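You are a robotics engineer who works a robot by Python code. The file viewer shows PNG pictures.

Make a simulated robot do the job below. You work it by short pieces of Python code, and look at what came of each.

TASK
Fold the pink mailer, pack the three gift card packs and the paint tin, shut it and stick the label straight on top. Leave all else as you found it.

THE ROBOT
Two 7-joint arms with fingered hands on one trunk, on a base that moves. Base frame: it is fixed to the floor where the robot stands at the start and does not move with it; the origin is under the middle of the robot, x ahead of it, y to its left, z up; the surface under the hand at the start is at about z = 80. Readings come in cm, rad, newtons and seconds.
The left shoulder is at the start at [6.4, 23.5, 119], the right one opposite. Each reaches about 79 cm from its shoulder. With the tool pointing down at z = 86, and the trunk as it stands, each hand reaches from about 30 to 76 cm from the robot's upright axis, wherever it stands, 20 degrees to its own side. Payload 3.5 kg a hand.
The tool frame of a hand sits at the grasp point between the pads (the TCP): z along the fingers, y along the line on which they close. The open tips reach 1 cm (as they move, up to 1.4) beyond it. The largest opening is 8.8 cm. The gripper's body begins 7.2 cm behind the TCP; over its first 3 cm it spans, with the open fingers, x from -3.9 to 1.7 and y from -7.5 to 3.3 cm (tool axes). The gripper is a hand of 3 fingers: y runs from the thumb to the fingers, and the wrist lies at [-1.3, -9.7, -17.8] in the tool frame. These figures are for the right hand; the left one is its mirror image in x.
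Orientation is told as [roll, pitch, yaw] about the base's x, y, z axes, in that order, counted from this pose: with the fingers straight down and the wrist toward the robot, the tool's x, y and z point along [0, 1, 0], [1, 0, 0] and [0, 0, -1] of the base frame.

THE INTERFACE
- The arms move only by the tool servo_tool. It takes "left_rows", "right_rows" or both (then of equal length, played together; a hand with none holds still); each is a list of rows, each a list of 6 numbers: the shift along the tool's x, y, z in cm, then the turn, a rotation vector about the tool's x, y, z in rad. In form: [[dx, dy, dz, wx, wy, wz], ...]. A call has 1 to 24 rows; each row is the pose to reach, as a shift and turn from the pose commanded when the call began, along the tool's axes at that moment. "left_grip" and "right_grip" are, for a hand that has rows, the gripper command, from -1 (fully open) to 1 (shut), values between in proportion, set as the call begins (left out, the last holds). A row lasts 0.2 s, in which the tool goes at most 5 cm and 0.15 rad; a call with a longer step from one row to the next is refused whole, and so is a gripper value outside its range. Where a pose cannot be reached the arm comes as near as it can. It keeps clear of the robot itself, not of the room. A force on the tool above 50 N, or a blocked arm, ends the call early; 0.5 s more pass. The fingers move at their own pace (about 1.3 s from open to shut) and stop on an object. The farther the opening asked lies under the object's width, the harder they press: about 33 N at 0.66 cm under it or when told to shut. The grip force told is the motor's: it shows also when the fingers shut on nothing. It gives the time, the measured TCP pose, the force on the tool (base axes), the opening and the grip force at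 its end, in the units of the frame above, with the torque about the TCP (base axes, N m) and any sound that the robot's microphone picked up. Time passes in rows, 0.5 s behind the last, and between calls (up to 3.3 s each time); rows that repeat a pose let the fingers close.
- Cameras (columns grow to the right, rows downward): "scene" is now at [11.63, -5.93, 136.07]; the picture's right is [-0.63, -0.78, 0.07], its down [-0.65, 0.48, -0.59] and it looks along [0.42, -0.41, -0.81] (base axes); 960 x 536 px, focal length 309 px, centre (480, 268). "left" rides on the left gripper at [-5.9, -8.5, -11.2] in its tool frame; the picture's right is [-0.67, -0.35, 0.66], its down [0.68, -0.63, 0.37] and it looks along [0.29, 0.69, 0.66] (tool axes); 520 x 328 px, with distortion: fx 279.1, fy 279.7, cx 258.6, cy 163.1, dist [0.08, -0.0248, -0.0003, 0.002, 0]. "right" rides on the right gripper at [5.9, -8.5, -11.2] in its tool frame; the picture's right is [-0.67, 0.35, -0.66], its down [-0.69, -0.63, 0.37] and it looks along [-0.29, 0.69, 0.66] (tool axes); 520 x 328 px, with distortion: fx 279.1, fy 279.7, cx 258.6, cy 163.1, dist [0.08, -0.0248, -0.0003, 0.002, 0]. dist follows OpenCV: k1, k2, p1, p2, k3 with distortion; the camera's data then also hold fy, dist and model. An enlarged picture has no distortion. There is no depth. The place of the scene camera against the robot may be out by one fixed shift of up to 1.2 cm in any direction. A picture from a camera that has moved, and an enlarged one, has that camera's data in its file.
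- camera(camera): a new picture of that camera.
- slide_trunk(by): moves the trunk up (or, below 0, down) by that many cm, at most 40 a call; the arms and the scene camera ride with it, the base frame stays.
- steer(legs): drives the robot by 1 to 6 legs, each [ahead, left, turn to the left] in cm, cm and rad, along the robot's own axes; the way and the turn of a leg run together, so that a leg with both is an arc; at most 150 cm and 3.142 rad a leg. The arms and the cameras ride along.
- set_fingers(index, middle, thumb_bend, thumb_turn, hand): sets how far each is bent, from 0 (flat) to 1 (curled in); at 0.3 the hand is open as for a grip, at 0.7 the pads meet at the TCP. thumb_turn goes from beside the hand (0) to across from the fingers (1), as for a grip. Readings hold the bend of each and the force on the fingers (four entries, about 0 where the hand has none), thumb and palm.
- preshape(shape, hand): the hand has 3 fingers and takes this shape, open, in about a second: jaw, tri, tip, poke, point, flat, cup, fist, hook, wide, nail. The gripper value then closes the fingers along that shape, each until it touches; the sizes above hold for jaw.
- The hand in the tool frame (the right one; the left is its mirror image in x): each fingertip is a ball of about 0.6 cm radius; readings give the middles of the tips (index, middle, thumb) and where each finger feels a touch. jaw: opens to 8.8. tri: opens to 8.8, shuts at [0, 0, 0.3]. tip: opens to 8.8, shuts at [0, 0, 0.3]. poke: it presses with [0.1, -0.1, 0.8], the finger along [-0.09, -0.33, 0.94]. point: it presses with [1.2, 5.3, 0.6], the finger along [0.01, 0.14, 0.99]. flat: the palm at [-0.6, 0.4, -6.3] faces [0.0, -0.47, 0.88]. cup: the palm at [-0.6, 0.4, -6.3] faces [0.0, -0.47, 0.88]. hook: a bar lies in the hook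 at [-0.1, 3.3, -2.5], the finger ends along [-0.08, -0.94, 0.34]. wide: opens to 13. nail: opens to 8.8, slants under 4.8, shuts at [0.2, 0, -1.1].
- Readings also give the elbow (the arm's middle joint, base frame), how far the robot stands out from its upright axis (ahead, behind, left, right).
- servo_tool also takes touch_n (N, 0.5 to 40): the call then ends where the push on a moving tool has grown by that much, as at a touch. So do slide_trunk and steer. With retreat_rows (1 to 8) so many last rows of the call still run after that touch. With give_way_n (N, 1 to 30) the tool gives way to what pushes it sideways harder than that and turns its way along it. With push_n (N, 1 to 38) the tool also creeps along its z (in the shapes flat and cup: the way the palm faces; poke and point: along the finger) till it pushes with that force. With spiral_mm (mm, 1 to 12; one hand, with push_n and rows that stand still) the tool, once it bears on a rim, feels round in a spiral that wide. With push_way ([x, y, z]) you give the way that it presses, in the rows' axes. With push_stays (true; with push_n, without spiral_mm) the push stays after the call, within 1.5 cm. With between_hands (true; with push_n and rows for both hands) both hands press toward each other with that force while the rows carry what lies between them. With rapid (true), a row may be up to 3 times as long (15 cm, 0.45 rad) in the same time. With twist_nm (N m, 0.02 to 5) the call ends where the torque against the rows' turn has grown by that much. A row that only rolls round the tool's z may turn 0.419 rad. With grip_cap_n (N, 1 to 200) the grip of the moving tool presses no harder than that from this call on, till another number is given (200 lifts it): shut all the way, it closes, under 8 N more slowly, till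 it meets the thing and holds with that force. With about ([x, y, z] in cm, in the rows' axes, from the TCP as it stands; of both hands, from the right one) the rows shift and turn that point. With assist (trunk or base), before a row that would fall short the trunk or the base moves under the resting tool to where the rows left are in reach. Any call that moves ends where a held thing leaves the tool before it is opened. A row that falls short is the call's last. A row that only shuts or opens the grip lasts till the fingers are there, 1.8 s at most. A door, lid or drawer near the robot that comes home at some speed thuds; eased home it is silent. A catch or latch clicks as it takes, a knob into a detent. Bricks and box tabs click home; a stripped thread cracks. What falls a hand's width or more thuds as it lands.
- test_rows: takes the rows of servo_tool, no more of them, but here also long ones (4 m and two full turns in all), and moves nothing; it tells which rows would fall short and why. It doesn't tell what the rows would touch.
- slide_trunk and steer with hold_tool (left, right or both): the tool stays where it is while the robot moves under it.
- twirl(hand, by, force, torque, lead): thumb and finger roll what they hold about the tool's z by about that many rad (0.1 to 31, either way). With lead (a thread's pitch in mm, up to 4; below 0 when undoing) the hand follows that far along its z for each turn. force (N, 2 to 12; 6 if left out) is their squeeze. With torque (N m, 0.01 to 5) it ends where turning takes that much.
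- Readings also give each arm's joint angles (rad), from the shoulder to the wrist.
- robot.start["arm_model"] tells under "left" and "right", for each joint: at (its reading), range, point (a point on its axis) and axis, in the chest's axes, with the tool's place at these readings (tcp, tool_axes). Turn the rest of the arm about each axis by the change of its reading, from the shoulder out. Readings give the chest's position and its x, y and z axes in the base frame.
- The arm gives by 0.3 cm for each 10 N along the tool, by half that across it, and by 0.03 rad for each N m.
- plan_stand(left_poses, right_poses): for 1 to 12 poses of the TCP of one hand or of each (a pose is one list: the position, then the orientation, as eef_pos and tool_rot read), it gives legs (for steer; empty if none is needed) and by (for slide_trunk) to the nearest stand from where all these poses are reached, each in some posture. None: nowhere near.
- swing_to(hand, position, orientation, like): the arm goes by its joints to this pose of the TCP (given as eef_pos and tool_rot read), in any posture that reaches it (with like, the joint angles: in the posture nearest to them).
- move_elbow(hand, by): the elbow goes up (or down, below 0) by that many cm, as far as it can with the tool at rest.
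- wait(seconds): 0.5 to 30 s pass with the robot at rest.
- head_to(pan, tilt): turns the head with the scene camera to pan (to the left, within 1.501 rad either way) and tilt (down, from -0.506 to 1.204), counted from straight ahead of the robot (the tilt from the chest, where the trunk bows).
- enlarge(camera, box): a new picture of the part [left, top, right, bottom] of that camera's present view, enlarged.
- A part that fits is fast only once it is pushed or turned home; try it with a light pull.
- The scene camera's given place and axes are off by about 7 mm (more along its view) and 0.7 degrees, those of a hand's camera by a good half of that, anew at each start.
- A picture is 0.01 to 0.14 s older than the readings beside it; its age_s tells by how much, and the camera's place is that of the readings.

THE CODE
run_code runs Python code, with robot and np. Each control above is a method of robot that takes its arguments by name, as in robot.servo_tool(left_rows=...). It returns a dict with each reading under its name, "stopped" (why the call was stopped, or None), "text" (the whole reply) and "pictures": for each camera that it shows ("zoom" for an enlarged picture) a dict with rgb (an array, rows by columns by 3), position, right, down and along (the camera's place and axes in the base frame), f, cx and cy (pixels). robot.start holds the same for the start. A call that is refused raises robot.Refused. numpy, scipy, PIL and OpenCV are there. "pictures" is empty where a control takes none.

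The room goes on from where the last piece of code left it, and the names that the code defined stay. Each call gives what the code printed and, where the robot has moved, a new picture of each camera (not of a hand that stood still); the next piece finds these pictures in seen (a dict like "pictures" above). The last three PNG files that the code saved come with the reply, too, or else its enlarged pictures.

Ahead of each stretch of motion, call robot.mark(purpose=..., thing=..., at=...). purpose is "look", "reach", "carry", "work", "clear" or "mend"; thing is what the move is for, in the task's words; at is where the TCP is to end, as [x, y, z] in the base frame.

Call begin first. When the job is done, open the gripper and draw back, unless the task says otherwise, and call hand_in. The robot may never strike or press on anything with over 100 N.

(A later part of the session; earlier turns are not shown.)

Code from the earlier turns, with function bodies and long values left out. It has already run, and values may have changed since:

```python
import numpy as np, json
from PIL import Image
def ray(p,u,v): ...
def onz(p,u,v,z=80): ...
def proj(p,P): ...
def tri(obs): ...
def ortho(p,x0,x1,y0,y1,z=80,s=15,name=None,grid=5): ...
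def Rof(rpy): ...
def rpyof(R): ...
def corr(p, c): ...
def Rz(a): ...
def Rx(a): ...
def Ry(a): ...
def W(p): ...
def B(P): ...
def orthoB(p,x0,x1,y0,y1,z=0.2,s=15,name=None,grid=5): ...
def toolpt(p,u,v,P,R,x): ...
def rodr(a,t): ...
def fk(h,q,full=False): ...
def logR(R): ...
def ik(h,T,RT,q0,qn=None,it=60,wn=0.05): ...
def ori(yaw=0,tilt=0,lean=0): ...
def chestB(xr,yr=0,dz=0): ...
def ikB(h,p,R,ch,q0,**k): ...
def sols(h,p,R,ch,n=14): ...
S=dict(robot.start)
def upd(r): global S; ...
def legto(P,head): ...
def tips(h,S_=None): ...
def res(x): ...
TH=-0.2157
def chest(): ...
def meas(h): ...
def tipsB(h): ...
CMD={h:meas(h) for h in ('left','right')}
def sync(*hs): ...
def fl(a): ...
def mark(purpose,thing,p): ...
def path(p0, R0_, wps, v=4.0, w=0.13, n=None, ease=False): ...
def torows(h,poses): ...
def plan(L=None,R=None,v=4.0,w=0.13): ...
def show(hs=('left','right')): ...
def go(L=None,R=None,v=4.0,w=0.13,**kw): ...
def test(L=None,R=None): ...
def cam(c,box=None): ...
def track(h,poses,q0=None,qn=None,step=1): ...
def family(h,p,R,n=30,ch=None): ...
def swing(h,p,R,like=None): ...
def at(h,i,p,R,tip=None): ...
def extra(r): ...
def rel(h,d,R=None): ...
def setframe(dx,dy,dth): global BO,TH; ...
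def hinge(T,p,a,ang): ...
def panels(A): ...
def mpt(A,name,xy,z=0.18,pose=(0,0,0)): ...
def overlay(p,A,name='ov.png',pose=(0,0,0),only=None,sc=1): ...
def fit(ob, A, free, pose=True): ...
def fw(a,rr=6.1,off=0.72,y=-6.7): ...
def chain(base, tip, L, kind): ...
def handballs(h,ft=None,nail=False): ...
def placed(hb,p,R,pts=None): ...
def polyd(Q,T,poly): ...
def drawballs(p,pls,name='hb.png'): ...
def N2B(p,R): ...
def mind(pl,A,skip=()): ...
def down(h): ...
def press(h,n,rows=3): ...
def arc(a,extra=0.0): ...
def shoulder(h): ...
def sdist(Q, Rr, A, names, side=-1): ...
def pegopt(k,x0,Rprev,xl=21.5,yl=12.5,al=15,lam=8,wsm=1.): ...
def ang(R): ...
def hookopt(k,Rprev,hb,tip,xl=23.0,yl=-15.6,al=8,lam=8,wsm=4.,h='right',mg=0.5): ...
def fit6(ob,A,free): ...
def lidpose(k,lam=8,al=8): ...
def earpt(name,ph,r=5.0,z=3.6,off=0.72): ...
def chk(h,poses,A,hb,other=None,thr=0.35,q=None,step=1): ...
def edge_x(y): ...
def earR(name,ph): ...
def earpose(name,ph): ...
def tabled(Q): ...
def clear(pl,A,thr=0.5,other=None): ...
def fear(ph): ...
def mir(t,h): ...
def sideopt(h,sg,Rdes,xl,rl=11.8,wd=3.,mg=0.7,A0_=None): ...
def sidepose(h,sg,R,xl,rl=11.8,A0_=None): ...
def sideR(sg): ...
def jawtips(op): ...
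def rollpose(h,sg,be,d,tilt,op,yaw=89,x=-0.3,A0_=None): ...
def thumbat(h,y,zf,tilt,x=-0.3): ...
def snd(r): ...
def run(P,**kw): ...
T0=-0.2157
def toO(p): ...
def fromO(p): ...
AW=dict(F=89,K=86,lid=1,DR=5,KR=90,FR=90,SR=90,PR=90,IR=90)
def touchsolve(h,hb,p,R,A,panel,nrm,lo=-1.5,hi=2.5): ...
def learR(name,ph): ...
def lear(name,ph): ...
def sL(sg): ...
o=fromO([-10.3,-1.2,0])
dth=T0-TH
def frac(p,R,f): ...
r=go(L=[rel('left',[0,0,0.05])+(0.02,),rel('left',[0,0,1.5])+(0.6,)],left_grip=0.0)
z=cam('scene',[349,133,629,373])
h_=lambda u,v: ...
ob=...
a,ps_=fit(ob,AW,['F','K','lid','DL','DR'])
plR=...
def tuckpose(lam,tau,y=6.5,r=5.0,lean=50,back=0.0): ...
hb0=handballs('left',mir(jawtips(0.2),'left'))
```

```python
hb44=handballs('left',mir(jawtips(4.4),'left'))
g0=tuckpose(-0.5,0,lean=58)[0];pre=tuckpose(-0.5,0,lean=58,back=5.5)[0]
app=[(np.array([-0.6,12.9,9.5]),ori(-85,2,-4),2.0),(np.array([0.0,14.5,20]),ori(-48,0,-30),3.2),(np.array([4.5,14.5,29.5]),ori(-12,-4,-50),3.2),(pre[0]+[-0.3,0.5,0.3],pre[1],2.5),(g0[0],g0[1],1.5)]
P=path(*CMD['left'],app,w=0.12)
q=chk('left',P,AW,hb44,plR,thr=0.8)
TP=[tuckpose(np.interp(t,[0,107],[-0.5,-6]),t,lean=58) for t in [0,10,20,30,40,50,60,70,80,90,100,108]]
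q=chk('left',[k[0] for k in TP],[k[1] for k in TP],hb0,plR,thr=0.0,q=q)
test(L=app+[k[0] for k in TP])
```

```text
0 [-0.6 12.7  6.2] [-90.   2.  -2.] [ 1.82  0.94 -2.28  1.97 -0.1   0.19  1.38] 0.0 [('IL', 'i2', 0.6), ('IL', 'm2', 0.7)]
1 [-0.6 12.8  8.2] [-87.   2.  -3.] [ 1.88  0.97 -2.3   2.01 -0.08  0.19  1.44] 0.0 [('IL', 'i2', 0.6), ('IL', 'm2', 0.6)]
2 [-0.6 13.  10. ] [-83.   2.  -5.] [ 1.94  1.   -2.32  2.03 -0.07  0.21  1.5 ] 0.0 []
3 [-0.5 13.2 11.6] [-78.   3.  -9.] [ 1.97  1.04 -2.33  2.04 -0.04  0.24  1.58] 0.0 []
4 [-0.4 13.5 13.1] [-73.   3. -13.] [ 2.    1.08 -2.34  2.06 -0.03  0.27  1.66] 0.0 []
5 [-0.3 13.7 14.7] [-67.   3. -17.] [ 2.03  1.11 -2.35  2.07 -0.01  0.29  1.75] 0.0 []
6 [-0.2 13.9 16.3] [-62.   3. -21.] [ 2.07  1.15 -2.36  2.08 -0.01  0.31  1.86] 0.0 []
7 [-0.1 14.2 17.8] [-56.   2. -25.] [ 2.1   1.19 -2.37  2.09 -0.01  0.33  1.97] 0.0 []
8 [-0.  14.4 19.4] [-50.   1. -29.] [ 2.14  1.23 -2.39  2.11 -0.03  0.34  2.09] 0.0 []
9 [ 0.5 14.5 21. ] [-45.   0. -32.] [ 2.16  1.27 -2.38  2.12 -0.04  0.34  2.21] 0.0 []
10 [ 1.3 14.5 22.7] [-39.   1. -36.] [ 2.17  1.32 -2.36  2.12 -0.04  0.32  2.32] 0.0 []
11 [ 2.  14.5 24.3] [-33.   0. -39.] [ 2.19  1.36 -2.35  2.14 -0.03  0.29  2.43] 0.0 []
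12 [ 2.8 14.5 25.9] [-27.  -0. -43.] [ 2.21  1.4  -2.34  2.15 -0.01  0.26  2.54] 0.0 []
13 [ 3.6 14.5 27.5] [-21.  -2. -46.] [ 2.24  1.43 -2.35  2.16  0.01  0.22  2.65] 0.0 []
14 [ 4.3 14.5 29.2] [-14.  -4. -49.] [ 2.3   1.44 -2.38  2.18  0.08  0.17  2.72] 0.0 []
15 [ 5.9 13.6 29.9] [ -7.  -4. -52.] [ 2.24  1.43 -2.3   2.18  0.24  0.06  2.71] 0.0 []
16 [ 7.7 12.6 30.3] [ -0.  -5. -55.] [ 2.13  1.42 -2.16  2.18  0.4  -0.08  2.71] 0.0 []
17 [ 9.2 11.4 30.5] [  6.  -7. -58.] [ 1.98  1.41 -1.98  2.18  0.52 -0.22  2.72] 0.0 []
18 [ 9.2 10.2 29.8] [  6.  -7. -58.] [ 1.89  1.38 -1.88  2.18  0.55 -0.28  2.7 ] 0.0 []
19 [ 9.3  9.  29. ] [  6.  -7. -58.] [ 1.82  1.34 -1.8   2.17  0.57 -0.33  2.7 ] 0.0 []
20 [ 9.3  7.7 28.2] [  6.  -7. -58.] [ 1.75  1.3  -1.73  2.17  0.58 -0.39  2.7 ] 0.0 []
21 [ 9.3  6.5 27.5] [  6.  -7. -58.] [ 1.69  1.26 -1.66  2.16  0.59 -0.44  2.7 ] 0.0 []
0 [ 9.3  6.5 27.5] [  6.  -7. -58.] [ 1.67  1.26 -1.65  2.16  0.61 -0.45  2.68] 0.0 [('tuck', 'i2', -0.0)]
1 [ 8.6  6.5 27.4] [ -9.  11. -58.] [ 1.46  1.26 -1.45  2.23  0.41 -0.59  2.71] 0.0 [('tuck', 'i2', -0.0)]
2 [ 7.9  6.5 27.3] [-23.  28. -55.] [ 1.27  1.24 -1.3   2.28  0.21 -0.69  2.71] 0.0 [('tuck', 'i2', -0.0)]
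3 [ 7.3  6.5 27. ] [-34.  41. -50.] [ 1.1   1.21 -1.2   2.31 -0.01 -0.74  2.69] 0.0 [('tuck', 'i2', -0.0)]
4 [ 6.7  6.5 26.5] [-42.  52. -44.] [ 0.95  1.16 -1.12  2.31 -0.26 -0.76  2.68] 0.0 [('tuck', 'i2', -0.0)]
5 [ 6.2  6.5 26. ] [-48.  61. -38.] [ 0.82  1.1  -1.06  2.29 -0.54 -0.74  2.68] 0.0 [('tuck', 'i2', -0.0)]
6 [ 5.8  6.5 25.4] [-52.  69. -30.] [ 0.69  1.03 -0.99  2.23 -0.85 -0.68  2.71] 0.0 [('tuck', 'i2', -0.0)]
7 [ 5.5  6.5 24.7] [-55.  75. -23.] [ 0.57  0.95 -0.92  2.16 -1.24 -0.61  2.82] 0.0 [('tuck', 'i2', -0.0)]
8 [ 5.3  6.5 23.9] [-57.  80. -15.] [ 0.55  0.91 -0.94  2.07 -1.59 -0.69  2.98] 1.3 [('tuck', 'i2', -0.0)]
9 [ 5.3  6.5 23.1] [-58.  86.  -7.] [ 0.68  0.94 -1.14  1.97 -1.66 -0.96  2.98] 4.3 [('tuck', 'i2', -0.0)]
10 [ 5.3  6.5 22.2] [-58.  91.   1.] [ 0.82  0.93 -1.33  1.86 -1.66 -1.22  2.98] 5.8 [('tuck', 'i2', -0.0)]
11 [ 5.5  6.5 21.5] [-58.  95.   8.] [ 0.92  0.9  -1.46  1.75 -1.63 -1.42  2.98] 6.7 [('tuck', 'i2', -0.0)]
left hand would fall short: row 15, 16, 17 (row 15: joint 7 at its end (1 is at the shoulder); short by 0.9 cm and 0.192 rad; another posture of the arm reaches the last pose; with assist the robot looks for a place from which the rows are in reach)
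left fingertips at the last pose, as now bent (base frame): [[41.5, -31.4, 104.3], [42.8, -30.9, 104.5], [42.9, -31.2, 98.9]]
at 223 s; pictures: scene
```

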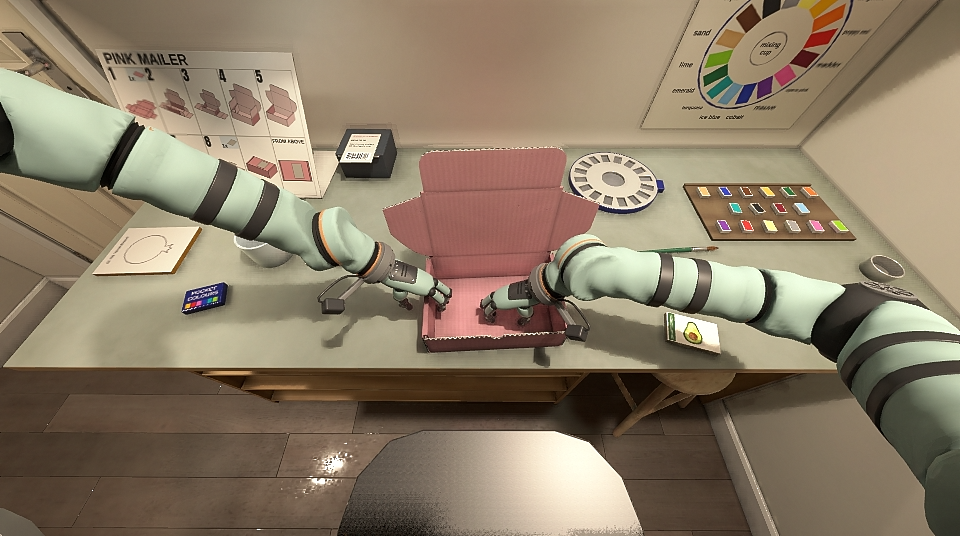

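```python
for lean in [70,80,88]:
    print('lean',lean)
    g0=tuckpose(-0.5,0,y=7.2,r=4.8,lean=lean)[0];pre=tuckpose(-0.5,0,y=7.2,r=4.8,lean=lean,back=5.5)[0]
    app=[(np.array([-0.6,12.9,9.5]),ori(-85,2,-4),2.0),(np.array([0.0,14.5,19]),ori(-48,0,-38),3.2),(np.array([4.5,14.8,27]),ori(-12,-4,-lean+10),3.2),(pre[0]+[-0.3,0.5,0.3],pre[1],2.5),(g0[0],g0[1],1.5)]
    P=path(*CMD['left'],app,w=0.12)
    q=chk('left',P,AW,hb44,plR,thr=0.5,step=6)
    TP=[tuckpose(np.interp(t,[0,107],[-0.5,-6]),t,y=7.2,r=4.8,lean=lean) for t in [0,10,20,30,40,50,60,70,80,90,100,108]]
    q=chk('left',[k[0] for k in TP],[k[1] for k in TP],hb0,plR,thr=-0.1,q=q,step=2)
    test(L=app+[k[0] for k in TP])
```

```text
lean 70
0 [-0.6 12.7  6.2] [-90.   2.  -2.] [ 1.82  0.94 -2.28  1.97 -0.1   0.19  1.38] 0.0 []
6 [-0.3 13.8 15. ] [-65.   4. -24.] [ 1.97  1.14 -2.3   2.02 -0.02  0.4   1.79] 0.0 []
12 [ 2.2 14.6 22.9] [-33.   1. -49.] [ 1.95  1.4  -2.2   2.08  0.16  0.4   2.2 ] 0.0 []
18 [ 9.1 12.6 29.3] [ 10. -10. -70.] [ 1.19  1.45 -1.19  2.17  0.74 -0.21  2.35] 0.0 []
0 [ 9.3  7.2 27.3] [ 10. -10. -70.] [ 1.11  1.22 -1.09  2.15  0.65 -0.43  2.45] 0.0 []
2 [ 8.   7.2 27.1] [-36.  39. -65.] [ 0.8   1.12 -0.85  2.21  0.19 -0.44  2.42] 0.0 []
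4 [ 6.8  7.2 26.4] [-57.  63. -51.] [ 0.53  0.94 -0.66  2.18 -0.26 -0.28  2.28] 0.0 []
6 [ 6.   7.2 25.3] [-66.  76. -34.] [ 0.31  0.65 -0.45  2.08 -0.7   0.11  2.02] 0.0 []
8 [ 5.5  7.2 23.8] [-69.  84. -17.] [ 0.21  0.34 -0.25  1.91 -0.91  0.63  1.53] 0.0 []
10 [ 5.5  7.2 22.2] [-70.  90.   1.] [ 0.25  0.23 -0.18  1.7  -0.94  1.07  1.01] 0.0 []
every row is in reach
left fingertips at the last pose, as now bent (base frame): [[41.7, -30.7, 104.3], [43.1, -30.4, 104.5], [43.2, -30.6, 98.9]]
lean 80
0 [-0.6 12.7  6.2] [-90.   2.  -2.] [ 1.82  0.94 -2.28  1.97 -0.1   0.19  1.38] 0.0 []
6 [-0.3 13.8 15. ] [-65.   4. -24.] [ 1.97  1.14 -2.3   2.02 -0.02  0.4   1.78] 0.0 []
12 [ 1.9 14.6 22.4] [-36.   3. -52.] [ 1.87  1.39 -2.15  2.04  0.17  0.48  2.11] 0.0 []
18 [ 7.7 13.6 28.1] [  7. -12. -77.] [ 1.05  1.45 -1.16  2.14  1.38  0.06  1.51] 0.0 []
0 [ 9.3  7.2 27.3] [ 19. -19. -79.] [ 0.65  0.94 -0.58  2.11  0.98 -0.53  1.93] 0.0 []
2 [ 8.   7.2 27.1] [-57.  58. -72.] [ 0.52  0.87 -0.54  2.12  0.69 -0.31  1.7 ] 0.0 []
4 [ 6.8  7.2 26.4] [-73.  76. -54.] [ 0.44  0.81 -0.56  2.07  0.44  0.01  1.43] 0.0 []
6 [ 6.   7.2 25.3] [-78.  83. -36.] [ 0.41  0.75 -0.58  1.96  0.18  0.36  1.18] 0.0 []
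8 [ 5.5  7.2 23.8] [-80.  87. -17.] [ 0.42  0.69 -0.59  1.79 -0.07  0.73  0.93] 0.0 []
10 [ 5.5  7.2 22.2] [-80.  90.   1.] [ 0.48  0.62 -0.6   1.59 -0.3   1.1   0.64] 0.0 []
every row is in reach
left fingertips at the last pose, as now bent (base frame): [[41.7, -30.6, 104.3], [43.1, -30.6, 104.5], [43.1, -30.6, 98.9]]
lean 88
0 [-0.6 12.7  6.2] [-90.   2.  -2.] [ 1.82  0.94 -2.28  1.97 -0.1   0.19  1.38] 0.0 []
6 [-0.3 13.8 15. ] [-65.   4. -24.] [ 1.97  1.14 -2.3   2.02 -0.02  0.4   1.78] 0.0 []
12 [ 1.6 14.6 21.9] [-39.   4. -53.] [ 1.83  1.38 -2.13  2.02  0.17  0.53  2.06] 0.0 []
18 [ 6.2 14.2 27.3] [  0. -10. -82.] [ 1.36  1.48 -1.64  2.1   1.03  0.43  1.69] 0.0 []
24 [ 9.3  7.2 27.3] [ 60. -60. -86.] [ 1.31  1.24 -1.53  2.11  2.04  0.51  0.73] 0.0 []
0 [ 9.3  7.2 27.3] [ 60. -60. -86.] [ 1.31  1.24 -1.53  2.11  2.04  0.51  0.73] 0.0 []
2 [ 8.   7.2 27.1] [-83.  83. -74.] [ 1.15  1.19 -1.45  2.08  1.66  0.68  0.61] 0.0 []
4 [ 6.8  7.2 26.4] [-86.  87. -56.] [ 1.04  1.13 -1.4   2.    1.27  0.85  0.53] 0.0 []
6 [ 6.   7.2 25.3] [-88.  89. -37.] [ 0.98  1.05 -1.37  1.87  0.9   1.03  0.43] 0.0 []
8 [ 5.5  7.2 23.8] [-88.  89. -18.] [ 0.94  0.97 -1.35  1.7   0.55  1.23  0.31] 0.0 []
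10 [ 5.5  7.2 22.2] [-88.  90.   1.] [ 0.94  0.87 -1.31  1.5   0.23  1.45  0.15] 0.0 [('DL', 'flange', -0.5)]
11 [ 5.7  7.2 21.6] [-88.  90.   9.] [ 0.94  0.83 -1.29  1.42  0.1   1.54  0.07] 0.0 [('DL', 'flange', -0.9), ('DL', 'wrist', -0.3)]
every row is in reach
left fingertips at the last pose, as now bent (base frame): [[41.6, -30.5, 104.3], [43.0, -30.7, 104.5], [43.1, -30.6, 98.9]]
at 223 s; pictures: scene
```

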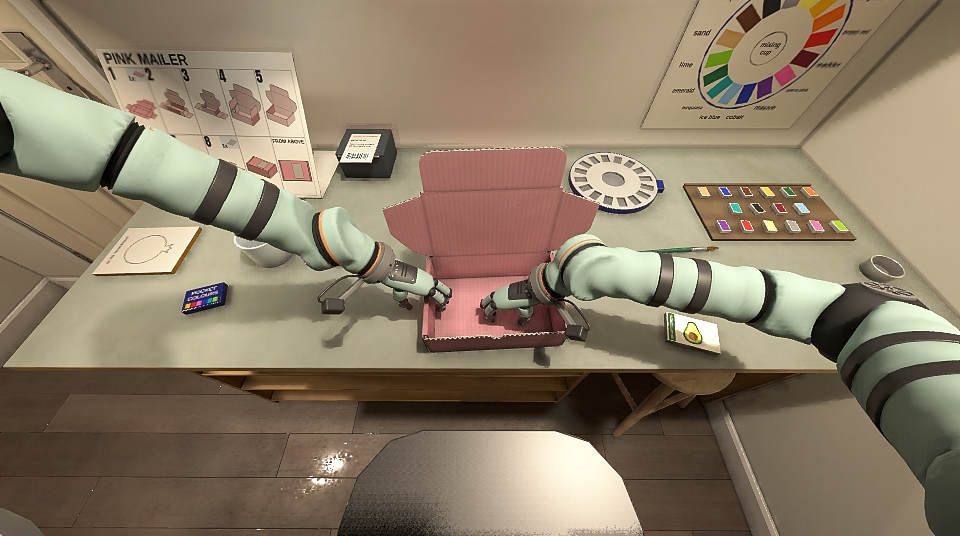

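```python
lean=78
g0=tuckpose(-0.5,0,y=7.2,r=4.8,lean=lean)[0];pre=tuckpose(-0.5,0,y=7.2,r=4.8,lean=lean,back=5.5)[0]
app=[(np.array([-0.6,12.9,9.5]),ori(-85,2,-4),2.0),(np.array([0.0,14.5,19]),ori(-48,0,-38),3.2),(np.array([4.5,14.8,27]),ori(-12,-4,-lean+10),3.2),(pre[0]+[-0.3,0.5,0.3],pre[1],2.5),(g0[0],g0[1],1.5)]
mark('reach','pink mailer tuck flap',g0[0])
r=go(L=app,w=0.12);print(snd(r))
z=cam('scene',[329,103,629,353]);overlay(z,AW,'b.png',only=['base','F','K','lid','tuck','DL','DR','SL','SR'])
```

```text
stopped: None {'right_still pressing with': 22, 'right_touch': [[0.85, 2.64, 0.97], [-0.67, 2.54, 0.98], [0.31, -3.04, 1.01]]}
t 228.5
left p [ 9.34  7.18 27.19] yaw,tilt,lean [ 15.2 -15.8 -77.5] F [-0.3  0.7  0.8] open 4.4 grip 0.0 ff [0.1, 0.0, 0.1, 0.0, 0.0, 0.0] 
    tips [[12.18, 6.77, 27.48], [12.06, 7.11, 26.06], [6.59, 7.05, 27.33]] q [ 1.61  1.28 -1.8   2.15  2.24  0.48  0.61] elbow [-11.  48.  44.]
[]
at 228 s; pictures: scene, left, b.png
```

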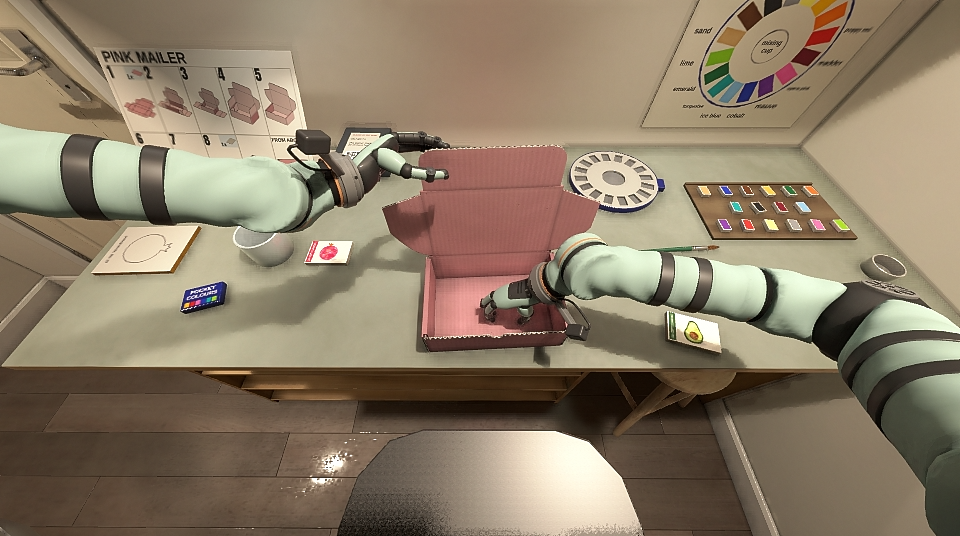

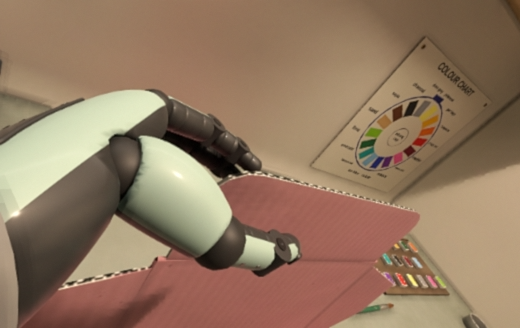

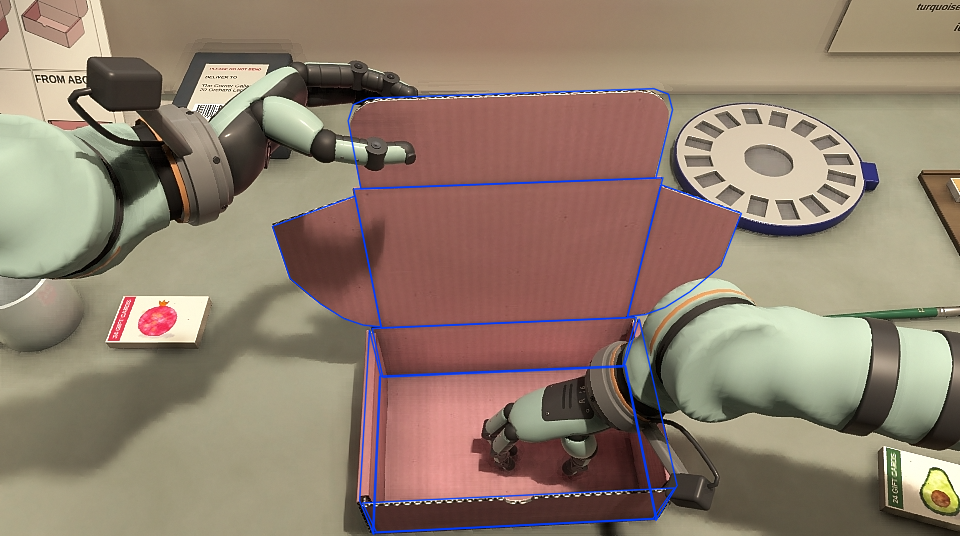

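```python
TP=[tuckpose(np.interp(t,[0,107],[-0.5,-6]),t,y=7.2,r=4.8,lean=lean) for t in [0,10,20,30,40,50,60,70,80,90,100,108]]
test(L=[k[0] for k in TP])
mark('work','pink mailer tuck flap',TP[-1][0][0])
r=run({'left':[CMD['left']]},left_grip=1,grip_cap_n=22)
z=cam('scene',[329,103,629,353]);overlay(z,AW,'b.png',only=['base','F','K','lid','tuck','DL','DR','SL','SR'])
```

```text
every row is in reach
left fingertips at the last pose, as now bent (base frame): [[41.7, -30.6, 104.3], [43.1, -30.5, 104.6], [43.0, -30.6, 98.9]]
stopped: None {'left_mean force': [0.14, -0.03, -0.2], 'left_touch': [[-0.44, 0.04, 0.26], [0.86, 0.04, 0.25], [-0.04, -0.31, 0.24]], 'right_mean force': [-0.17, -1.8, 22.98], 'right_still pressing with': 22, 'right_touch': [[0.84, 2.65, 1.11], [-0.64, 2.47, 0.94], [0.3, -3.02, 0.94]]}
t 230.8
left p [ 9.32  7.13 27.19] yaw,tilt,lean [ 14.9 -15.6 -77.3] F [-0.8 -0.6 -0.2] open 0.09 grip 21.7 ff [7.1, 5.7, 0.0, 0.1, 12.8, 0.1] 
    tips [[9.63, 6.85, 27.63], [9.65, 7.08, 26.18], [8.6, 6.93, 27.15]] q [ 1.61  1.28 -1.8   2.15  2.25  0.48  0.61] elbow [-11.  48.  44.]
at 231 s; pictures: scene, left, b.png
```

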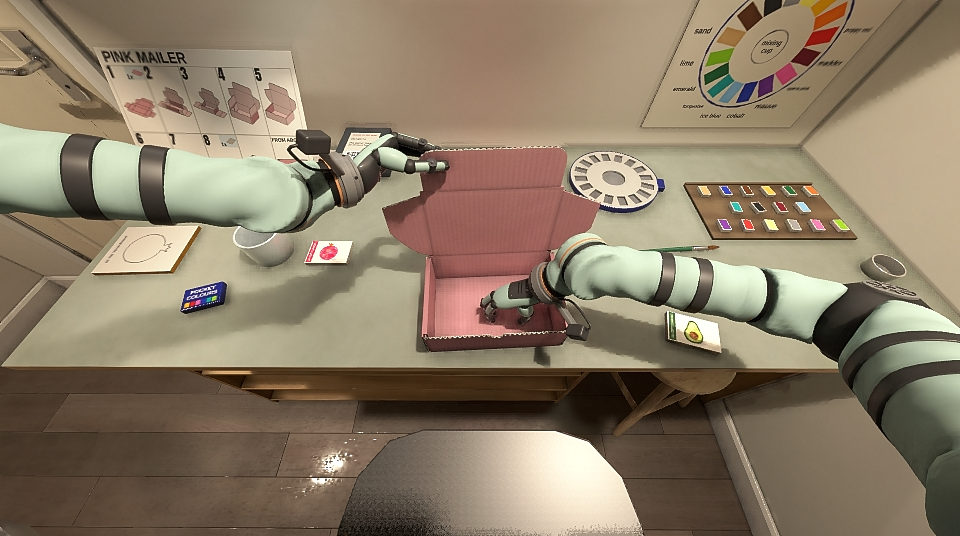

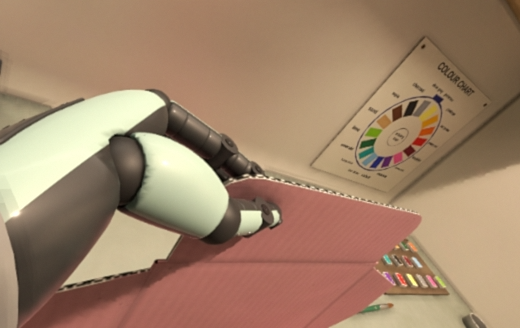

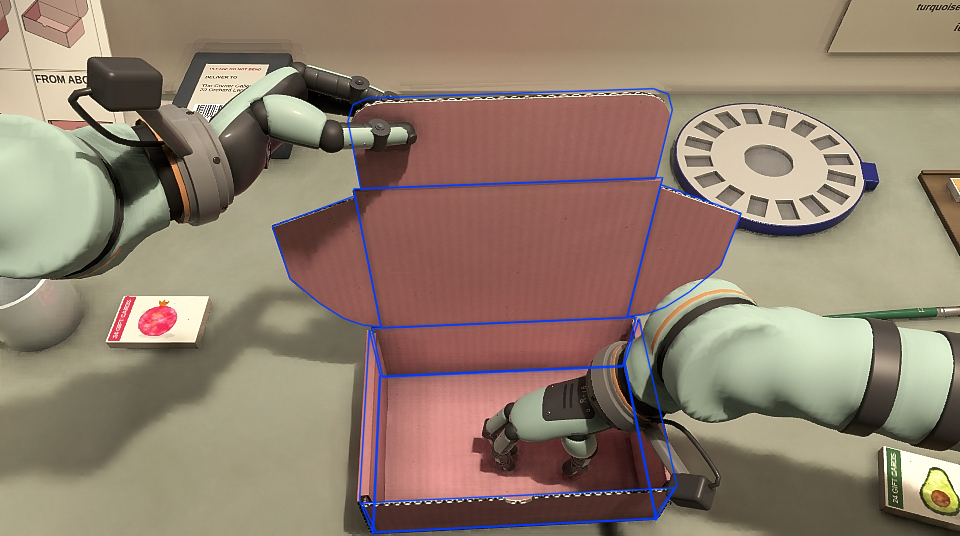

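```python
r=go(L=[k[0] for k in TP[1:]],v=1.0,w=0.085,touch_n=18);print(snd(r))
z=cam('scene',[329,103,629,353]);overlay(z,TP[-1][1],'b.png',only=['base','F','K','lid','tuck','DL','DR','SL','SR'],sc=2)
```

```text
stopped: stopped in row 13 (left hand): the force on the tool changed by as much as was asked; the commanded pose now lies on the row's line, as far along as the tool got {'left_touch': [[-0.68, 0.59, 0.25], [0.41, -0.26, 0.18], [-0.76, 0.17, 0.0]], 'right_still pressing with': 22, 'right_touch': [[0.78, 2.7, 0.88], [-0.77, 2.44, 0.88], [0.31, -3.0, 0.92]]}
t 233.9
left p [ 6.12  7.18 26.12] yaw,tilt,lean [-74.5  80.7 -40. ] F [ 0.6 -1.4  1.2] open 0.0 grip 22.1 ff [17.2, 4.7, 0.0, 0.0, 21.6, 0.0] 
    tips [[6.42, 6.67, 26.97], [6.72, 7.09, 25.64], [5.38, 7.02, 26.8]] q [ 1.19  1.16 -1.61  2.07  1.31  1.06  0.08] elbow [-11.  48.  35.]
[]
at 234 s; pictures: scene, left, b.png
```

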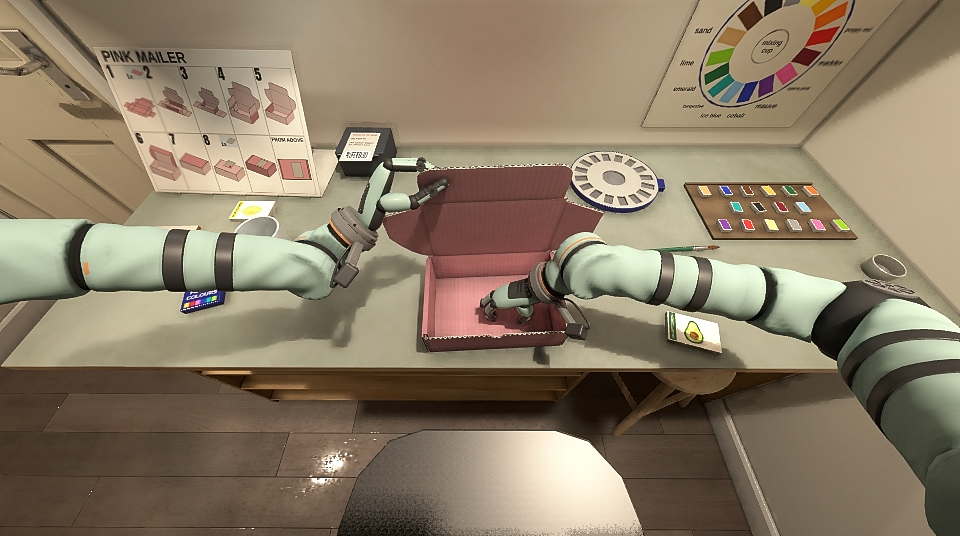

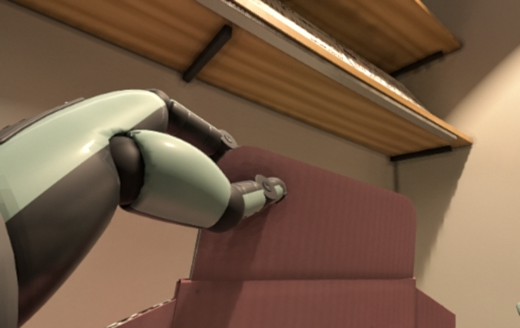

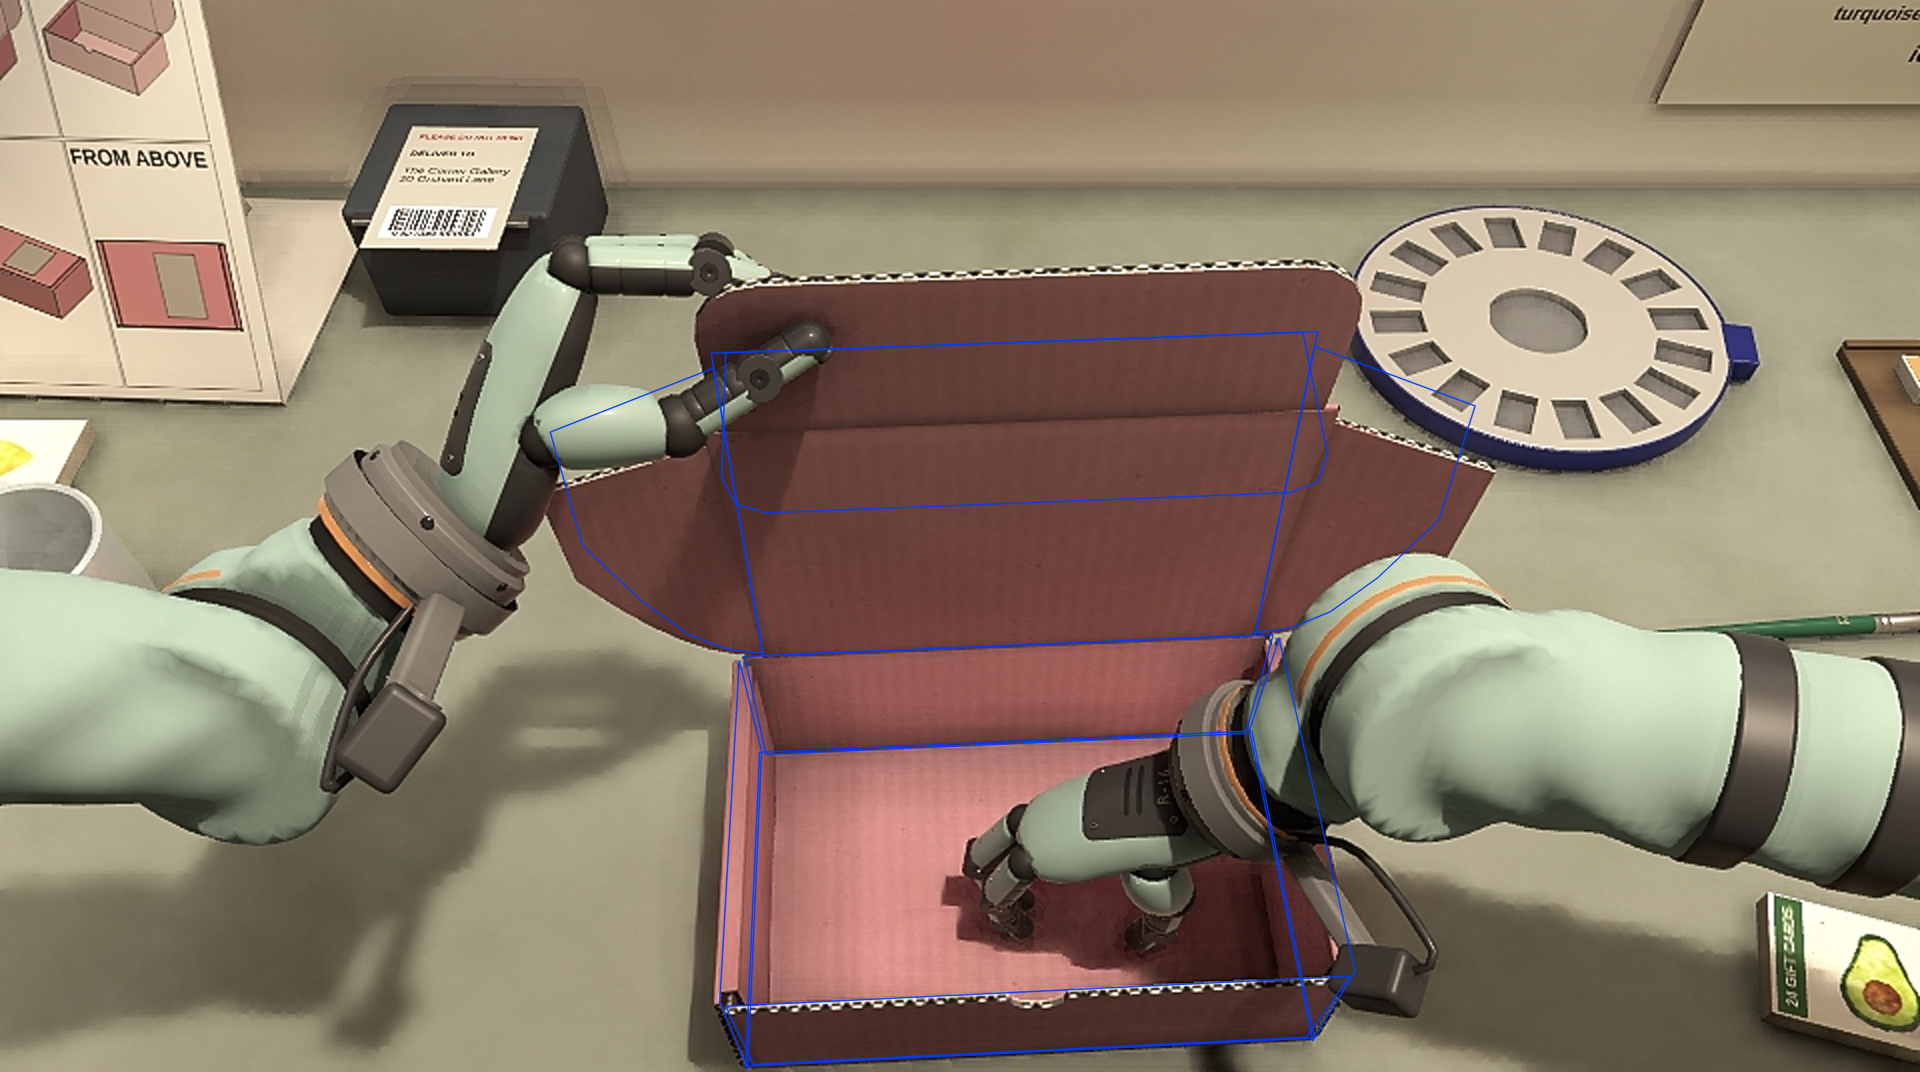

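```python
print(S['left_fingertips'],S['left_bend'],S['left_wrist_torque'])
ob=[(z,'lid',(30.1,10.8),h_(709,432)),(z,'lid',(30.1,-10.8),h_(1337,407)),(z,'DR',(27.1,-17.15),h_(1494,470)),(z,'DL',(21.7,17.15),h_(577,579))]
a,_=fit(ob,AW,['lid','DL','DR'],pose=False)
for t in [0,5,10,15,20]:
    print(t,(proj(z,W(mpt({**a,'tuck':t},'tuck',(36.9,0))))[0]*2).round(0))
```

```text
[[-0.43, 0.83, 0.44], [0.73, 0.03, 0.25], [-1.01, 0.03, -0.05]] [0.67, 0.72, 0.74, 0.97] [-0.01, -0.03, 0.07]
pose [0. 0. 0.] {'lid': 9.2, 'DL': 0.8, 'DR': 5.5} res [-2.8 -0.7  2.  -0.   1.6 -0.3  0.1  0. ]
0 [1033.  264.]
5 [1035.  280.]
10 [1036.  297.]
15 [1037.  315.]
20 [1039.  335.]
at 234 s; pictures: none, as the robot has not moved
```

```python
AW['lid']=4
def frame2(a,b,a0,b0,zhint):
    # rotation taking tool points a0,b0 to a,b with tool z nearest zhint
    def fr(u,z):
        u=u/np.linalg.norm(u);w=z-u*(z@u);w/=np.linalg.norm(w);return np.stack([u,w,np.cross(u,w)],1)
    R=fr(b-a,np.array(zhint,float))@fr(b0-a0,np.array([0,0,1.])).T
    return a-R@a0,R
def keypose(lam,tau,op=5.0,rf=4.9,yf=7.8,yt=7.8,psi=25):
    A={**AW,'lid':lam,'tuck':tau};PP=panels(A);t=mir(jawtips(op),'left');L=np.linalg.norm(t[0]-t[2])
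    f=(PP['tuck'][0]@np.array([30.1+rf,yf,-0.6,1]))[:3];TL=PP['lid'][0];fl_=np.linalg.inv(TL)@np.r_[f,1]
    d=np.sqrt(L**2-(fl_[2]-0.8)**2-(yf-yt)**2);th=(TL@np.array([fl_[0]-d,yt,0.8,1]))[:3]
    ps=np.radians(psi);zh=-np.cos(ps)*TL[:3,1]-np.sin(ps)*TL[:3,2]
    return frame2(th,f,t[2],t[0],zh),A,fl_[0]-d-15.1
hb50=handballs('left',mir(jawtips(5.0),'left'))
for psi,yf,yt in [(25,8.5,8.0),(35,8.8,7.5),(15,8,8),(25,9,6.5)]:
    print('psi',psi,yf,yt)
    KP=[keypose(0,t,psi=psi,yf=yf,yt=yt) for t in [3,20,40,60,80,105]];print([round(k[2],1) for k in KP])
    q=chk('left',[k[0] for k in KP],[k[1] for k in KP],hb50,plR,thr=-0.05)
```

```text
psi 25 8.5 8.0
[np.float64(13.8), np.float64(13.6), np.float64(13.3), np.float64(12.7), np.float64(11.8), np.float64(9.8)]
0 [ 8.9  8.6 24.3] [-65.  89. -19.] [ 1.03  1.03 -1.5   1.86  1.06  1.29 -0.29] 0.0 [('tuck', 'i1', -0.6), ('tuck', 'i2', -0.6)]
1 [ 8.2  8.6 24.3] [-65.  94.  -6.] [ 0.99  0.97 -1.46  1.75  0.8   1.42 -0.36] 0.0 [('tuck', 'i1', -0.6), ('tuck', 'i2', -0.6)]
2 [ 7.4  8.6 23.8] [-66. 100.   7.] [ 0.96  0.9  -1.41  1.59  0.5   1.58 -0.43] 0.0 [('tuck', 'i1', -0.5), ('tuck', 'i2', -0.5)]
3 [ 6.7  8.6 23. ] [-67. 105.  20.] [ 0.95  0.83 -1.37  1.44  0.22  1.74 -0.5 ] 0.0 [('tuck', 'i1', -0.3), ('tuck', 'i2', -0.3), ('DL', 'flange', -1.0), ('DL', 'wrist', -0.1)]
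4 [ 6.2  8.6 21.9] [-67. 108.  29.] [ 0.96  0.78 -1.34  1.31  0.01  1.87 -0.57] 0.0 [('lid', 't1', -0.2), ('lid', 't2', -0.2), ('tuck', 'i1', -0.2), ('tuck', 'i2', -0.1), ('DL', 'flange', -1.0), ('DL', 'palm', -0.2), ('DL', 't1', -0.1), ('DL', 'wrist', -0.5)]
5 [ 6.   8.6 19.8] [-68. 109.  31.] [ 0.94  0.73 -1.34  1.21 -0.1   1.96 -0.62] 0.0 [('lid', 't1', -0.3), ('lid', 't2', -0.3), ('DL', 'flange', -0.2), ('DL', 'palm', -0.3), ('DL', 't1', -0.2)]
psi 35 8.8 7.5
[np.float64(13.9), np.float64(13.8), np.float64(13.4), np.float64(12.9), np.float64(11.9), np.float64(10.0)]
0 [ 8.9  8.5 24.4] [-55.  92. -23.] [ 0.93  0.96 -1.43  1.93  1.18  1.41 -0.59] 0.0 [('tuck', 'i1', -0.8), ('tuck', 'i2', -0.8)]
1 [ 8.1  8.5 24.3] [-56. 100. -11.] [ 0.88  0.88 -1.39  1.8   0.89  1.52 -0.62] 0.0 [('tuck', 'i1', -0.8), ('tuck', 'i2', -0.8)]
2 [ 7.3  8.5 23.8] [-57. 109.   1.] [ 0.86  0.8  -1.34  1.6   0.55  1.68 -0.64] 0.0 [('tuck', 'i1', -0.7), ('tuck', 'i2', -0.7)]
3 [ 6.7  8.5 23. ] [-58. 116.  13.] [ 0.86  0.72 -1.29  1.4   0.23  1.86 -0.67] 0.0 [('tuck', 'i1', -0.6), ('tuck', 'i2', -0.6), ('SL', 'cam', -0.9), ('IL', 'cam', -0.3), ('DL', 'flange', -0.6), ('DL', 'wrist', -0.2)]
4 [ 6.2  8.5 21.9] [-58. 120.  23.] [ 0.87  0.65 -1.25  1.23 -0.03  2.04 -0.72] 0.0 [('lid', 't1', -0.1), ('lid', 't2', -0.1), ('tuck', 'i1', -0.4), ('tuck', 'i2', -0.4), ('KL', 'cam', -0.4), ('SL', 'cam', -0.7), ('IL', 'cam', -0.1), ('DL', 'flange', -0.5), ('DL', 'wrist', -1.0)]
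5 [ 6.   8.5 19.8] [-59. 121.  25.] [ 0.86  0.59 -1.24  1.11 -0.17  2.15 -0.77] 0.0 [('lid', 't1', -0.2), ('lid', 't2', -0.2), ('tuck', 'i1', -0.1), ('tuck', 'i2', -0.1), ('KL', 'cam', -0.2), ('SL', 'cam', -0.5), ('DL', 'flange', -0.9), ('DL', 'palm', -0.3), ('DL', 'wrist', -0.3)]
psi 15 8 8
[np.float64(13.8), np.float64(13.6), np.float64(13.3), np.float64(12.7), np.float64(11.8), np.float64(9.8)]
0 [ 9.   8.3 24.3] [-75.  87. -18.] [ 1.1   1.03 -1.54  1.76  0.88  1.27  0.  ] 0.0 [('tuck', 'i1', -0.6), ('tuck', 'i2', -0.3)]
1 [ 8.3  8.3 24.3] [-75.  90.  -4.] [ 1.07  0.99 -1.5   1.67  0.66  1.39 -0.11] 0.0 [('tuck', 'i1', -0.5), ('tuck', 'i2', -0.3)]
2 [ 7.4  8.3 23.9] [-76.  94.  10.] [ 1.04  0.93 -1.45  1.55  0.41  1.53 -0.23] 0.0 [('tuck', 'i1', -0.4), ('tuck', 'i2', -0.2), ('DL', 'flange', -0.4)]
3 [ 6.7  8.3 23.1] [-76.  97.  23.] [ 1.03  0.88 -1.41  1.43  0.17  1.67 -0.34] 0.0 [('lid', 't1', -0.2), ('lid', 't2', -0.2), ('tuck', 'i1', -0.3), ('tuck', 'i2', -0.1), ('DL', 'flange', -0.7), ('DL', 'palm', -0.3), ('DL', 't1', -0.1)]
4 [ 6.3  8.3 21.9] [-76.  98.  32.] [ 1.03  0.84 -1.39  1.34 -0.01  1.78 -0.43] 0.0 [('lid', 't1', -0.4), ('lid', 't2', -0.4), ('tuck', 'i1', -0.1), ('DL', 'flange', -0.3), ('DL', 'palm', -0.4), ('DL', 't0', -0.2), ('DL', 't1', -0.3)]
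5 [ 6.   8.3 19.9] [-77.  99.  34.] [ 1.01  0.79 -1.39  1.26 -0.09  1.85 -0.49] 0.0 [('lid', 't1', -0.4), ('lid', 't2', -0.4), ('DL', 'flange', -0.1), ('DL', 'palm', -0.5), ('DL', 't0', -0.3), ('DL', 't1', -0.4)]
psi 25 9 6.5
[np.float64(14.3), np.float64(14.1), np.float64(13.8), np.float64(13.3), np.float64(12.5), np.float64(10.6)]
0 [ 8.9  8.1 24.5] [-66. 106. -27.] [ 0.89  0.83 -1.39  1.78  0.98  1.57 -0.4 ] 0.0 [('tuck', 'i1', -0.6), ('tuck', 'i2', -0.6)]
1 [ 8.2  8.1 24.4] [-66. 112. -15.] [ 0.86  0.75 -1.34  1.6   0.68  1.7  -0.42] 0.0 [('tuck', 'i1', -0.6), ('tuck', 'i2', -0.6)]
2 [ 7.4  8.1 24. ] [-67. 118.   1.] [ 0.85  0.65 -1.27  1.37  0.31  1.91 -0.46] 0.0 [('tuck', 'i1', -0.6), ('tuck', 'i2', -0.6), ('DL', 'flange', -0.9), ('DL', 'wrist', -1.1)]
3 [ 6.8  8.1 23.2] [-68. 124.  15.] [ 0.87  0.55 -1.18  1.13 -0.08  2.17 -0.54] 0.0 [('lid', 't0', -0.1), ('lid', 't1', -0.2), ('lid', 't2', -0.2), ('tuck', 'i1', -0.6), ('tuck', 'i2', -0.6), ('KL', 'brk', -0.1), ('KL', 'cam', -1.4), ('SL', 'brk', -0.6), ('SL', 'cam', -1.9), ('IL', 'cam', -1.4), ('DL', 'flange', -0.9), ('DL', 'palm', -1.3), ('DL', 'wrist', -3.1)]
4 [ 6.3  8.1 22.1] [-69. 127.  26.] [ 0.9   0.45 -1.09  0.9  -0.48  2.46 -0.69] 0.0 [('lid', 't0', -0.8), ('lid', 't1', -0.8), ('lid', 't2', -0.6), ('tuck', 'i1', -0.5), ('tuck', 'i2', -0.5), ('KL', 'cam', -1.5), ('SL', 'brk', -0.2), ('SL', 'cam', -1.8), ('IL', 'cam', -1.1), ('DL', 'brk', -0.9), ('DL', 'flange', -0.5), ('DL', 'palm', -1.5), ('DL', 't0', -0.7), ('DL', 't1', -0.5), ('DL', 'wrist', -1.7)]
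5 [ 6.1  8.1 20.1] [-69. 128.  30.] [ 0.89  0.36 -0.97  0.73 -0.83  2.7  -0.84] 0.0 [('K', 'cam', -0.3), ('lid', 't0', -1.0), ('lid', 't1', -1.0), ('lid', 't2', -0.8), ('tuck', 'i1', -0.3), ('tuck', 'i2', -0.3), ('KL', 'cam', -1.3), ('SL', 'cam', -1.6), ('IL', 'cam', -1.0), ('DL', 'flange', -0.9), ('DL', 'palm', -1.5), ('DL', 't0', -0.9), ('DL', 't1', -0.7), ('DL', 'wrist', -0.7)]
at 234 s; pictures: none, as the robot has not moved
```

```python
def leverpose(lam,tau,op=4.3,rt=1.6,yt=8.0,rf=5.6,lead=0,slack=0.0,el=0):
    A={**AW,'lid':lam,'tuck':tau};T=panels({**A,'tuck':tau+lead})['tuck'][0];t=mir(jawtips(op),'left');L=np.linalg.norm(t[0]-t[2])
    dz=0.8+0.6+2*slack;dy=np.sqrt(L**2-dz**2-(rf-rt)**2)
    th=(T@np.array([30.1+rt,yt,0.8+slack,1]))[:3];f=(T@np.array([30.1+rf,yt-dy,-0.6-slack,1]))[:3]
    zh=-(dy*T[:3,0]+(rf-rt)*T[:3,1]);zh=zh/np.linalg.norm(zh)+np.tan(np.radians(el))*T[:3,2]
    return frame2(th,f,t[2],t[0],zh),A
hb43=handballs('left',mir(jawtips(4.3),'left'))
for lamE in [0,-10]:
    LP=[leverpose(np.interp(t,[0,105],[6,lamE]),t) for t in [2,20,40,60,80,95,105,115]]
    q=chk('left',[k[0] for k in LP],[k[1] for k in LP],hb43,plR,thr=0.3)
    test(L=[k[0] for k in LP])
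P=path(*CMD['left'],[leverpose(7,2,slack=0.2)[0]],v=0.6,w=0.08)
q=chk('left',[CMD['left']]+P,{**AW,'lid':7,'tuck':2},hb43,plR,thr=0.3)
```

```text
0 [ 7.3  6.5 26.2] [-77.  48. -10.] [ 1.66  1.22 -1.84  1.94  0.82  0.59  0.58] 0.0 [('tuck', 'i1', 0.1), ('tuck', 'i2', 0.0), ('tuck', 't1', 0.0), ('tuck', 't2', -0.0)]
1 [ 6.4  6.5 26.1] [-77.  52.   7.] [ 1.5   1.26 -1.67  2.02  0.87  0.54  0.2 ] 0.0 [('tuck', 'i1', 0.1), ('tuck', 'i2', 0.0), ('tuck', 't1', 0.0), ('tuck', 't2', -0.0)]
2 [ 5.6  6.5 25.5] [-76.  56.  25.] [ 1.32  1.26 -1.52  2.06  0.86  0.54 -0.2 ] 0.0 [('tuck', 'i1', 0.1), ('tuck', 'i2', 0.0), ('tuck', 't1', 0.0), ('tuck', 't2', -0.0)]
3 [ 5.1  6.5 24.6] [-72.  63.  43.] [ 1.17  1.23 -1.42  2.07  0.76  0.59 -0.54] 0.0 [('tuck', 'i1', 0.1), ('tuck', 'i2', 0.0), ('tuck', 't1', 0.0), ('tuck', 't2', -0.0)]
4 [ 4.9  6.5 23.5] [-63.  74.  61.] [ 1.06  1.19 -1.36  2.02  0.6   0.68 -0.82] 0.0 [('tuck', 'i1', 0.1), ('tuck', 'i2', 0.0), ('tuck', 't1', 0.0), ('tuck', 't2', -0.0)]
5 [ 4.9  6.5 22.5] [-43.  96.  72.] [ 1.    1.14 -1.33  1.96  0.45  0.76 -1.01] 0.0 [('tuck', 'i1', 0.1), ('tuck', 'i2', 0.0), ('tuck', 't1', 0.0), ('tuck', 't2', -0.0)]
6 [ 5.1  6.5 21.9] [-13. 127.  77.] [ 0.97  1.11 -1.31  1.91  0.34  0.81 -1.12] 0.0 [('tuck', 'i1', 0.1), ('tuck', 'i2', 0.0), ('tuck', 't1', 0.0), ('tuck', 't2', -0.0)]
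7 [ 5.3  6.5 21.3] [ 28. 169.  75.] [ 0.94  1.07 -1.3   1.85  0.23  0.87 -1.25] 0.0 [('tuck', 'i1', 0.1), ('tuck', 'i2', 0.0), ('tuck', 't1', 0.0), ('tuck', 't2', -0.0)]
every row is in reach
left fingertips at the last pose, as now bent (base frame): [[41.6, -31.9, 101.0], [42.1, -31.0, 102.1], [42.1, -31.2, 100.4]]
0 [ 7.3  6.5 26.2] [-77.  48. -10.] [ 1.66  1.22 -1.84  1.94  0.82  0.59  0.59] 0.0 [('tuck', 'i1', 0.1), ('tuck', 'i2', 0.0), ('tuck', 't1', 0.0), ('tuck', 't2', -0.0)]
1 [ 7.   6.5 26.1] [-77.  51.   5.] [ 1.53  1.25 -1.7   1.99  0.85  0.56  0.26] 0.0 [('tuck', 'i1', 0.1), ('tuck', 'i2', 0.0), ('tuck', 't1', 0.0), ('tuck', 't2', -0.0)]
2 [ 6.8  6.5 25.6] [-76.  55.  21.] [ 1.37  1.25 -1.56  2.01  0.84  0.56 -0.08] 0.0 [('tuck', 'i1', 0.1), ('tuck', 'i2', 0.0), ('tuck', 't1', 0.0), ('tuck', 't2', -0.0)]
3 [ 6.8  6.5 24.8] [-74.  60.  38.] [ 1.24  1.22 -1.46  2.01  0.76  0.6  -0.39] 0.0 [('tuck', 'i1', 0.1), ('tuck', 'i2', 0.0), ('tuck', 't1', 0.0), ('tuck', 't2', -0.0)]
4 [ 7.   6.5 23.8] [-68.  68.  54.] [ 1.14  1.18 -1.4   1.96  0.62  0.68 -0.65] 0.0 [('tuck', 'i1', 0.1), ('tuck', 'i2', 0.0), ('tuck', 't1', 0.0), ('tuck', 't2', -0.0)]
5 [ 7.4  6.5 22.9] [-58.  80.  65.] [ 1.07  1.13 -1.37  1.9   0.49  0.76 -0.83] 0.0 [('tuck', 'i1', 0.1), ('tuck', 'i2', 0.0), ('tuck', 't1', 0.0), ('tuck', 't2', -0.0)]
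6 [ 7.7  6.5 22.2] [-44.  94.  72.] [ 1.04  1.1  -1.35  1.84  0.4   0.81 -0.94] 0.0 [('tuck', 'i1', 0.1), ('tuck', 'i2', 0.0), ('tuck', 't1', 0.0), ('tuck', 't2', -0.0)]
7 [ 7.7  6.5 21.6] [-13. 127.  77.] [ 1.01  1.06 -1.32  1.79  0.3   0.87 -1.08] 0.0 [('tuck', 'i1', 0.1), ('tuck', 'i2', 0.0), ('tuck', 't1', 0.0), ('tuck', 't2', -0.0)]
every row is in reach
left fingertips at the last pose, as now bent (base frame): [[43.9, -32.3, 101.3], [44.6, -31.4, 102.3], [44.3, -31.6, 100.6]]
0 [ 6.1  7.2 26.1] [-75.  81. -40.] [ 1.19  1.15 -1.61  2.05  1.31  1.06  0.09] 0.0 []
1 [ 6.2  7.1 26.1] [-74.  77. -37.] [ 1.23  1.17 -1.63  2.05  1.29  1.    0.12] 0.0 []
2 [ 6.3  7.1 26.1] [-73.  74. -35.] [ 1.27  1.18 -1.64  2.04  1.27  0.95  0.15] 0.0 []
3 [ 6.3  7.  26.1] [-73.  70. -32.] [ 1.31  1.2  -1.66  2.03  1.25  0.89  0.18] 0.0 []
4 [ 6.4  6.9 26.2] [-72.  67. -29.] [ 1.35  1.21 -1.68  2.03  1.22  0.84  0.21] 0.0 []
5 [ 6.5  6.9 26.2] [-72.  64. -26.] [ 1.39  1.22 -1.69  2.02  1.19  0.79  0.25] 0.0 []
6 [ 6.6  6.8 26.2] [-72.  61. -23.] [ 1.43  1.23 -1.71  2.01  1.15  0.74  0.29] 0.0 []
7 [ 6.7  6.8 26.2] [-73.  58. -21.] [ 1.48  1.24 -1.74  2.    1.11  0.69  0.34] 0.0 []
8 [ 6.7  6.7 26.2] [-73.  55. -18.] [ 1.53  1.24 -1.76  2.    1.06  0.65  0.38] 0.0 [('tuck', 'i2', 0.3)]
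9 [ 6.8  6.6 26.2] [-74.  52. -15.] [ 1.58  1.24 -1.79  1.99  1.01  0.61  0.44] 0.0 [('tuck', 'i2', 0.3)]
10 [ 6.9  6.6 26.2] [-74.  49. -12.] [ 1.63  1.24 -1.83  1.98  0.95  0.57  0.49] 0.0 [('tuck', 'i2', 0.2), ('tuck', 't1', 0.3), ('tuck', 't2', 0.2)]
at 234 s; pictures: scene
```

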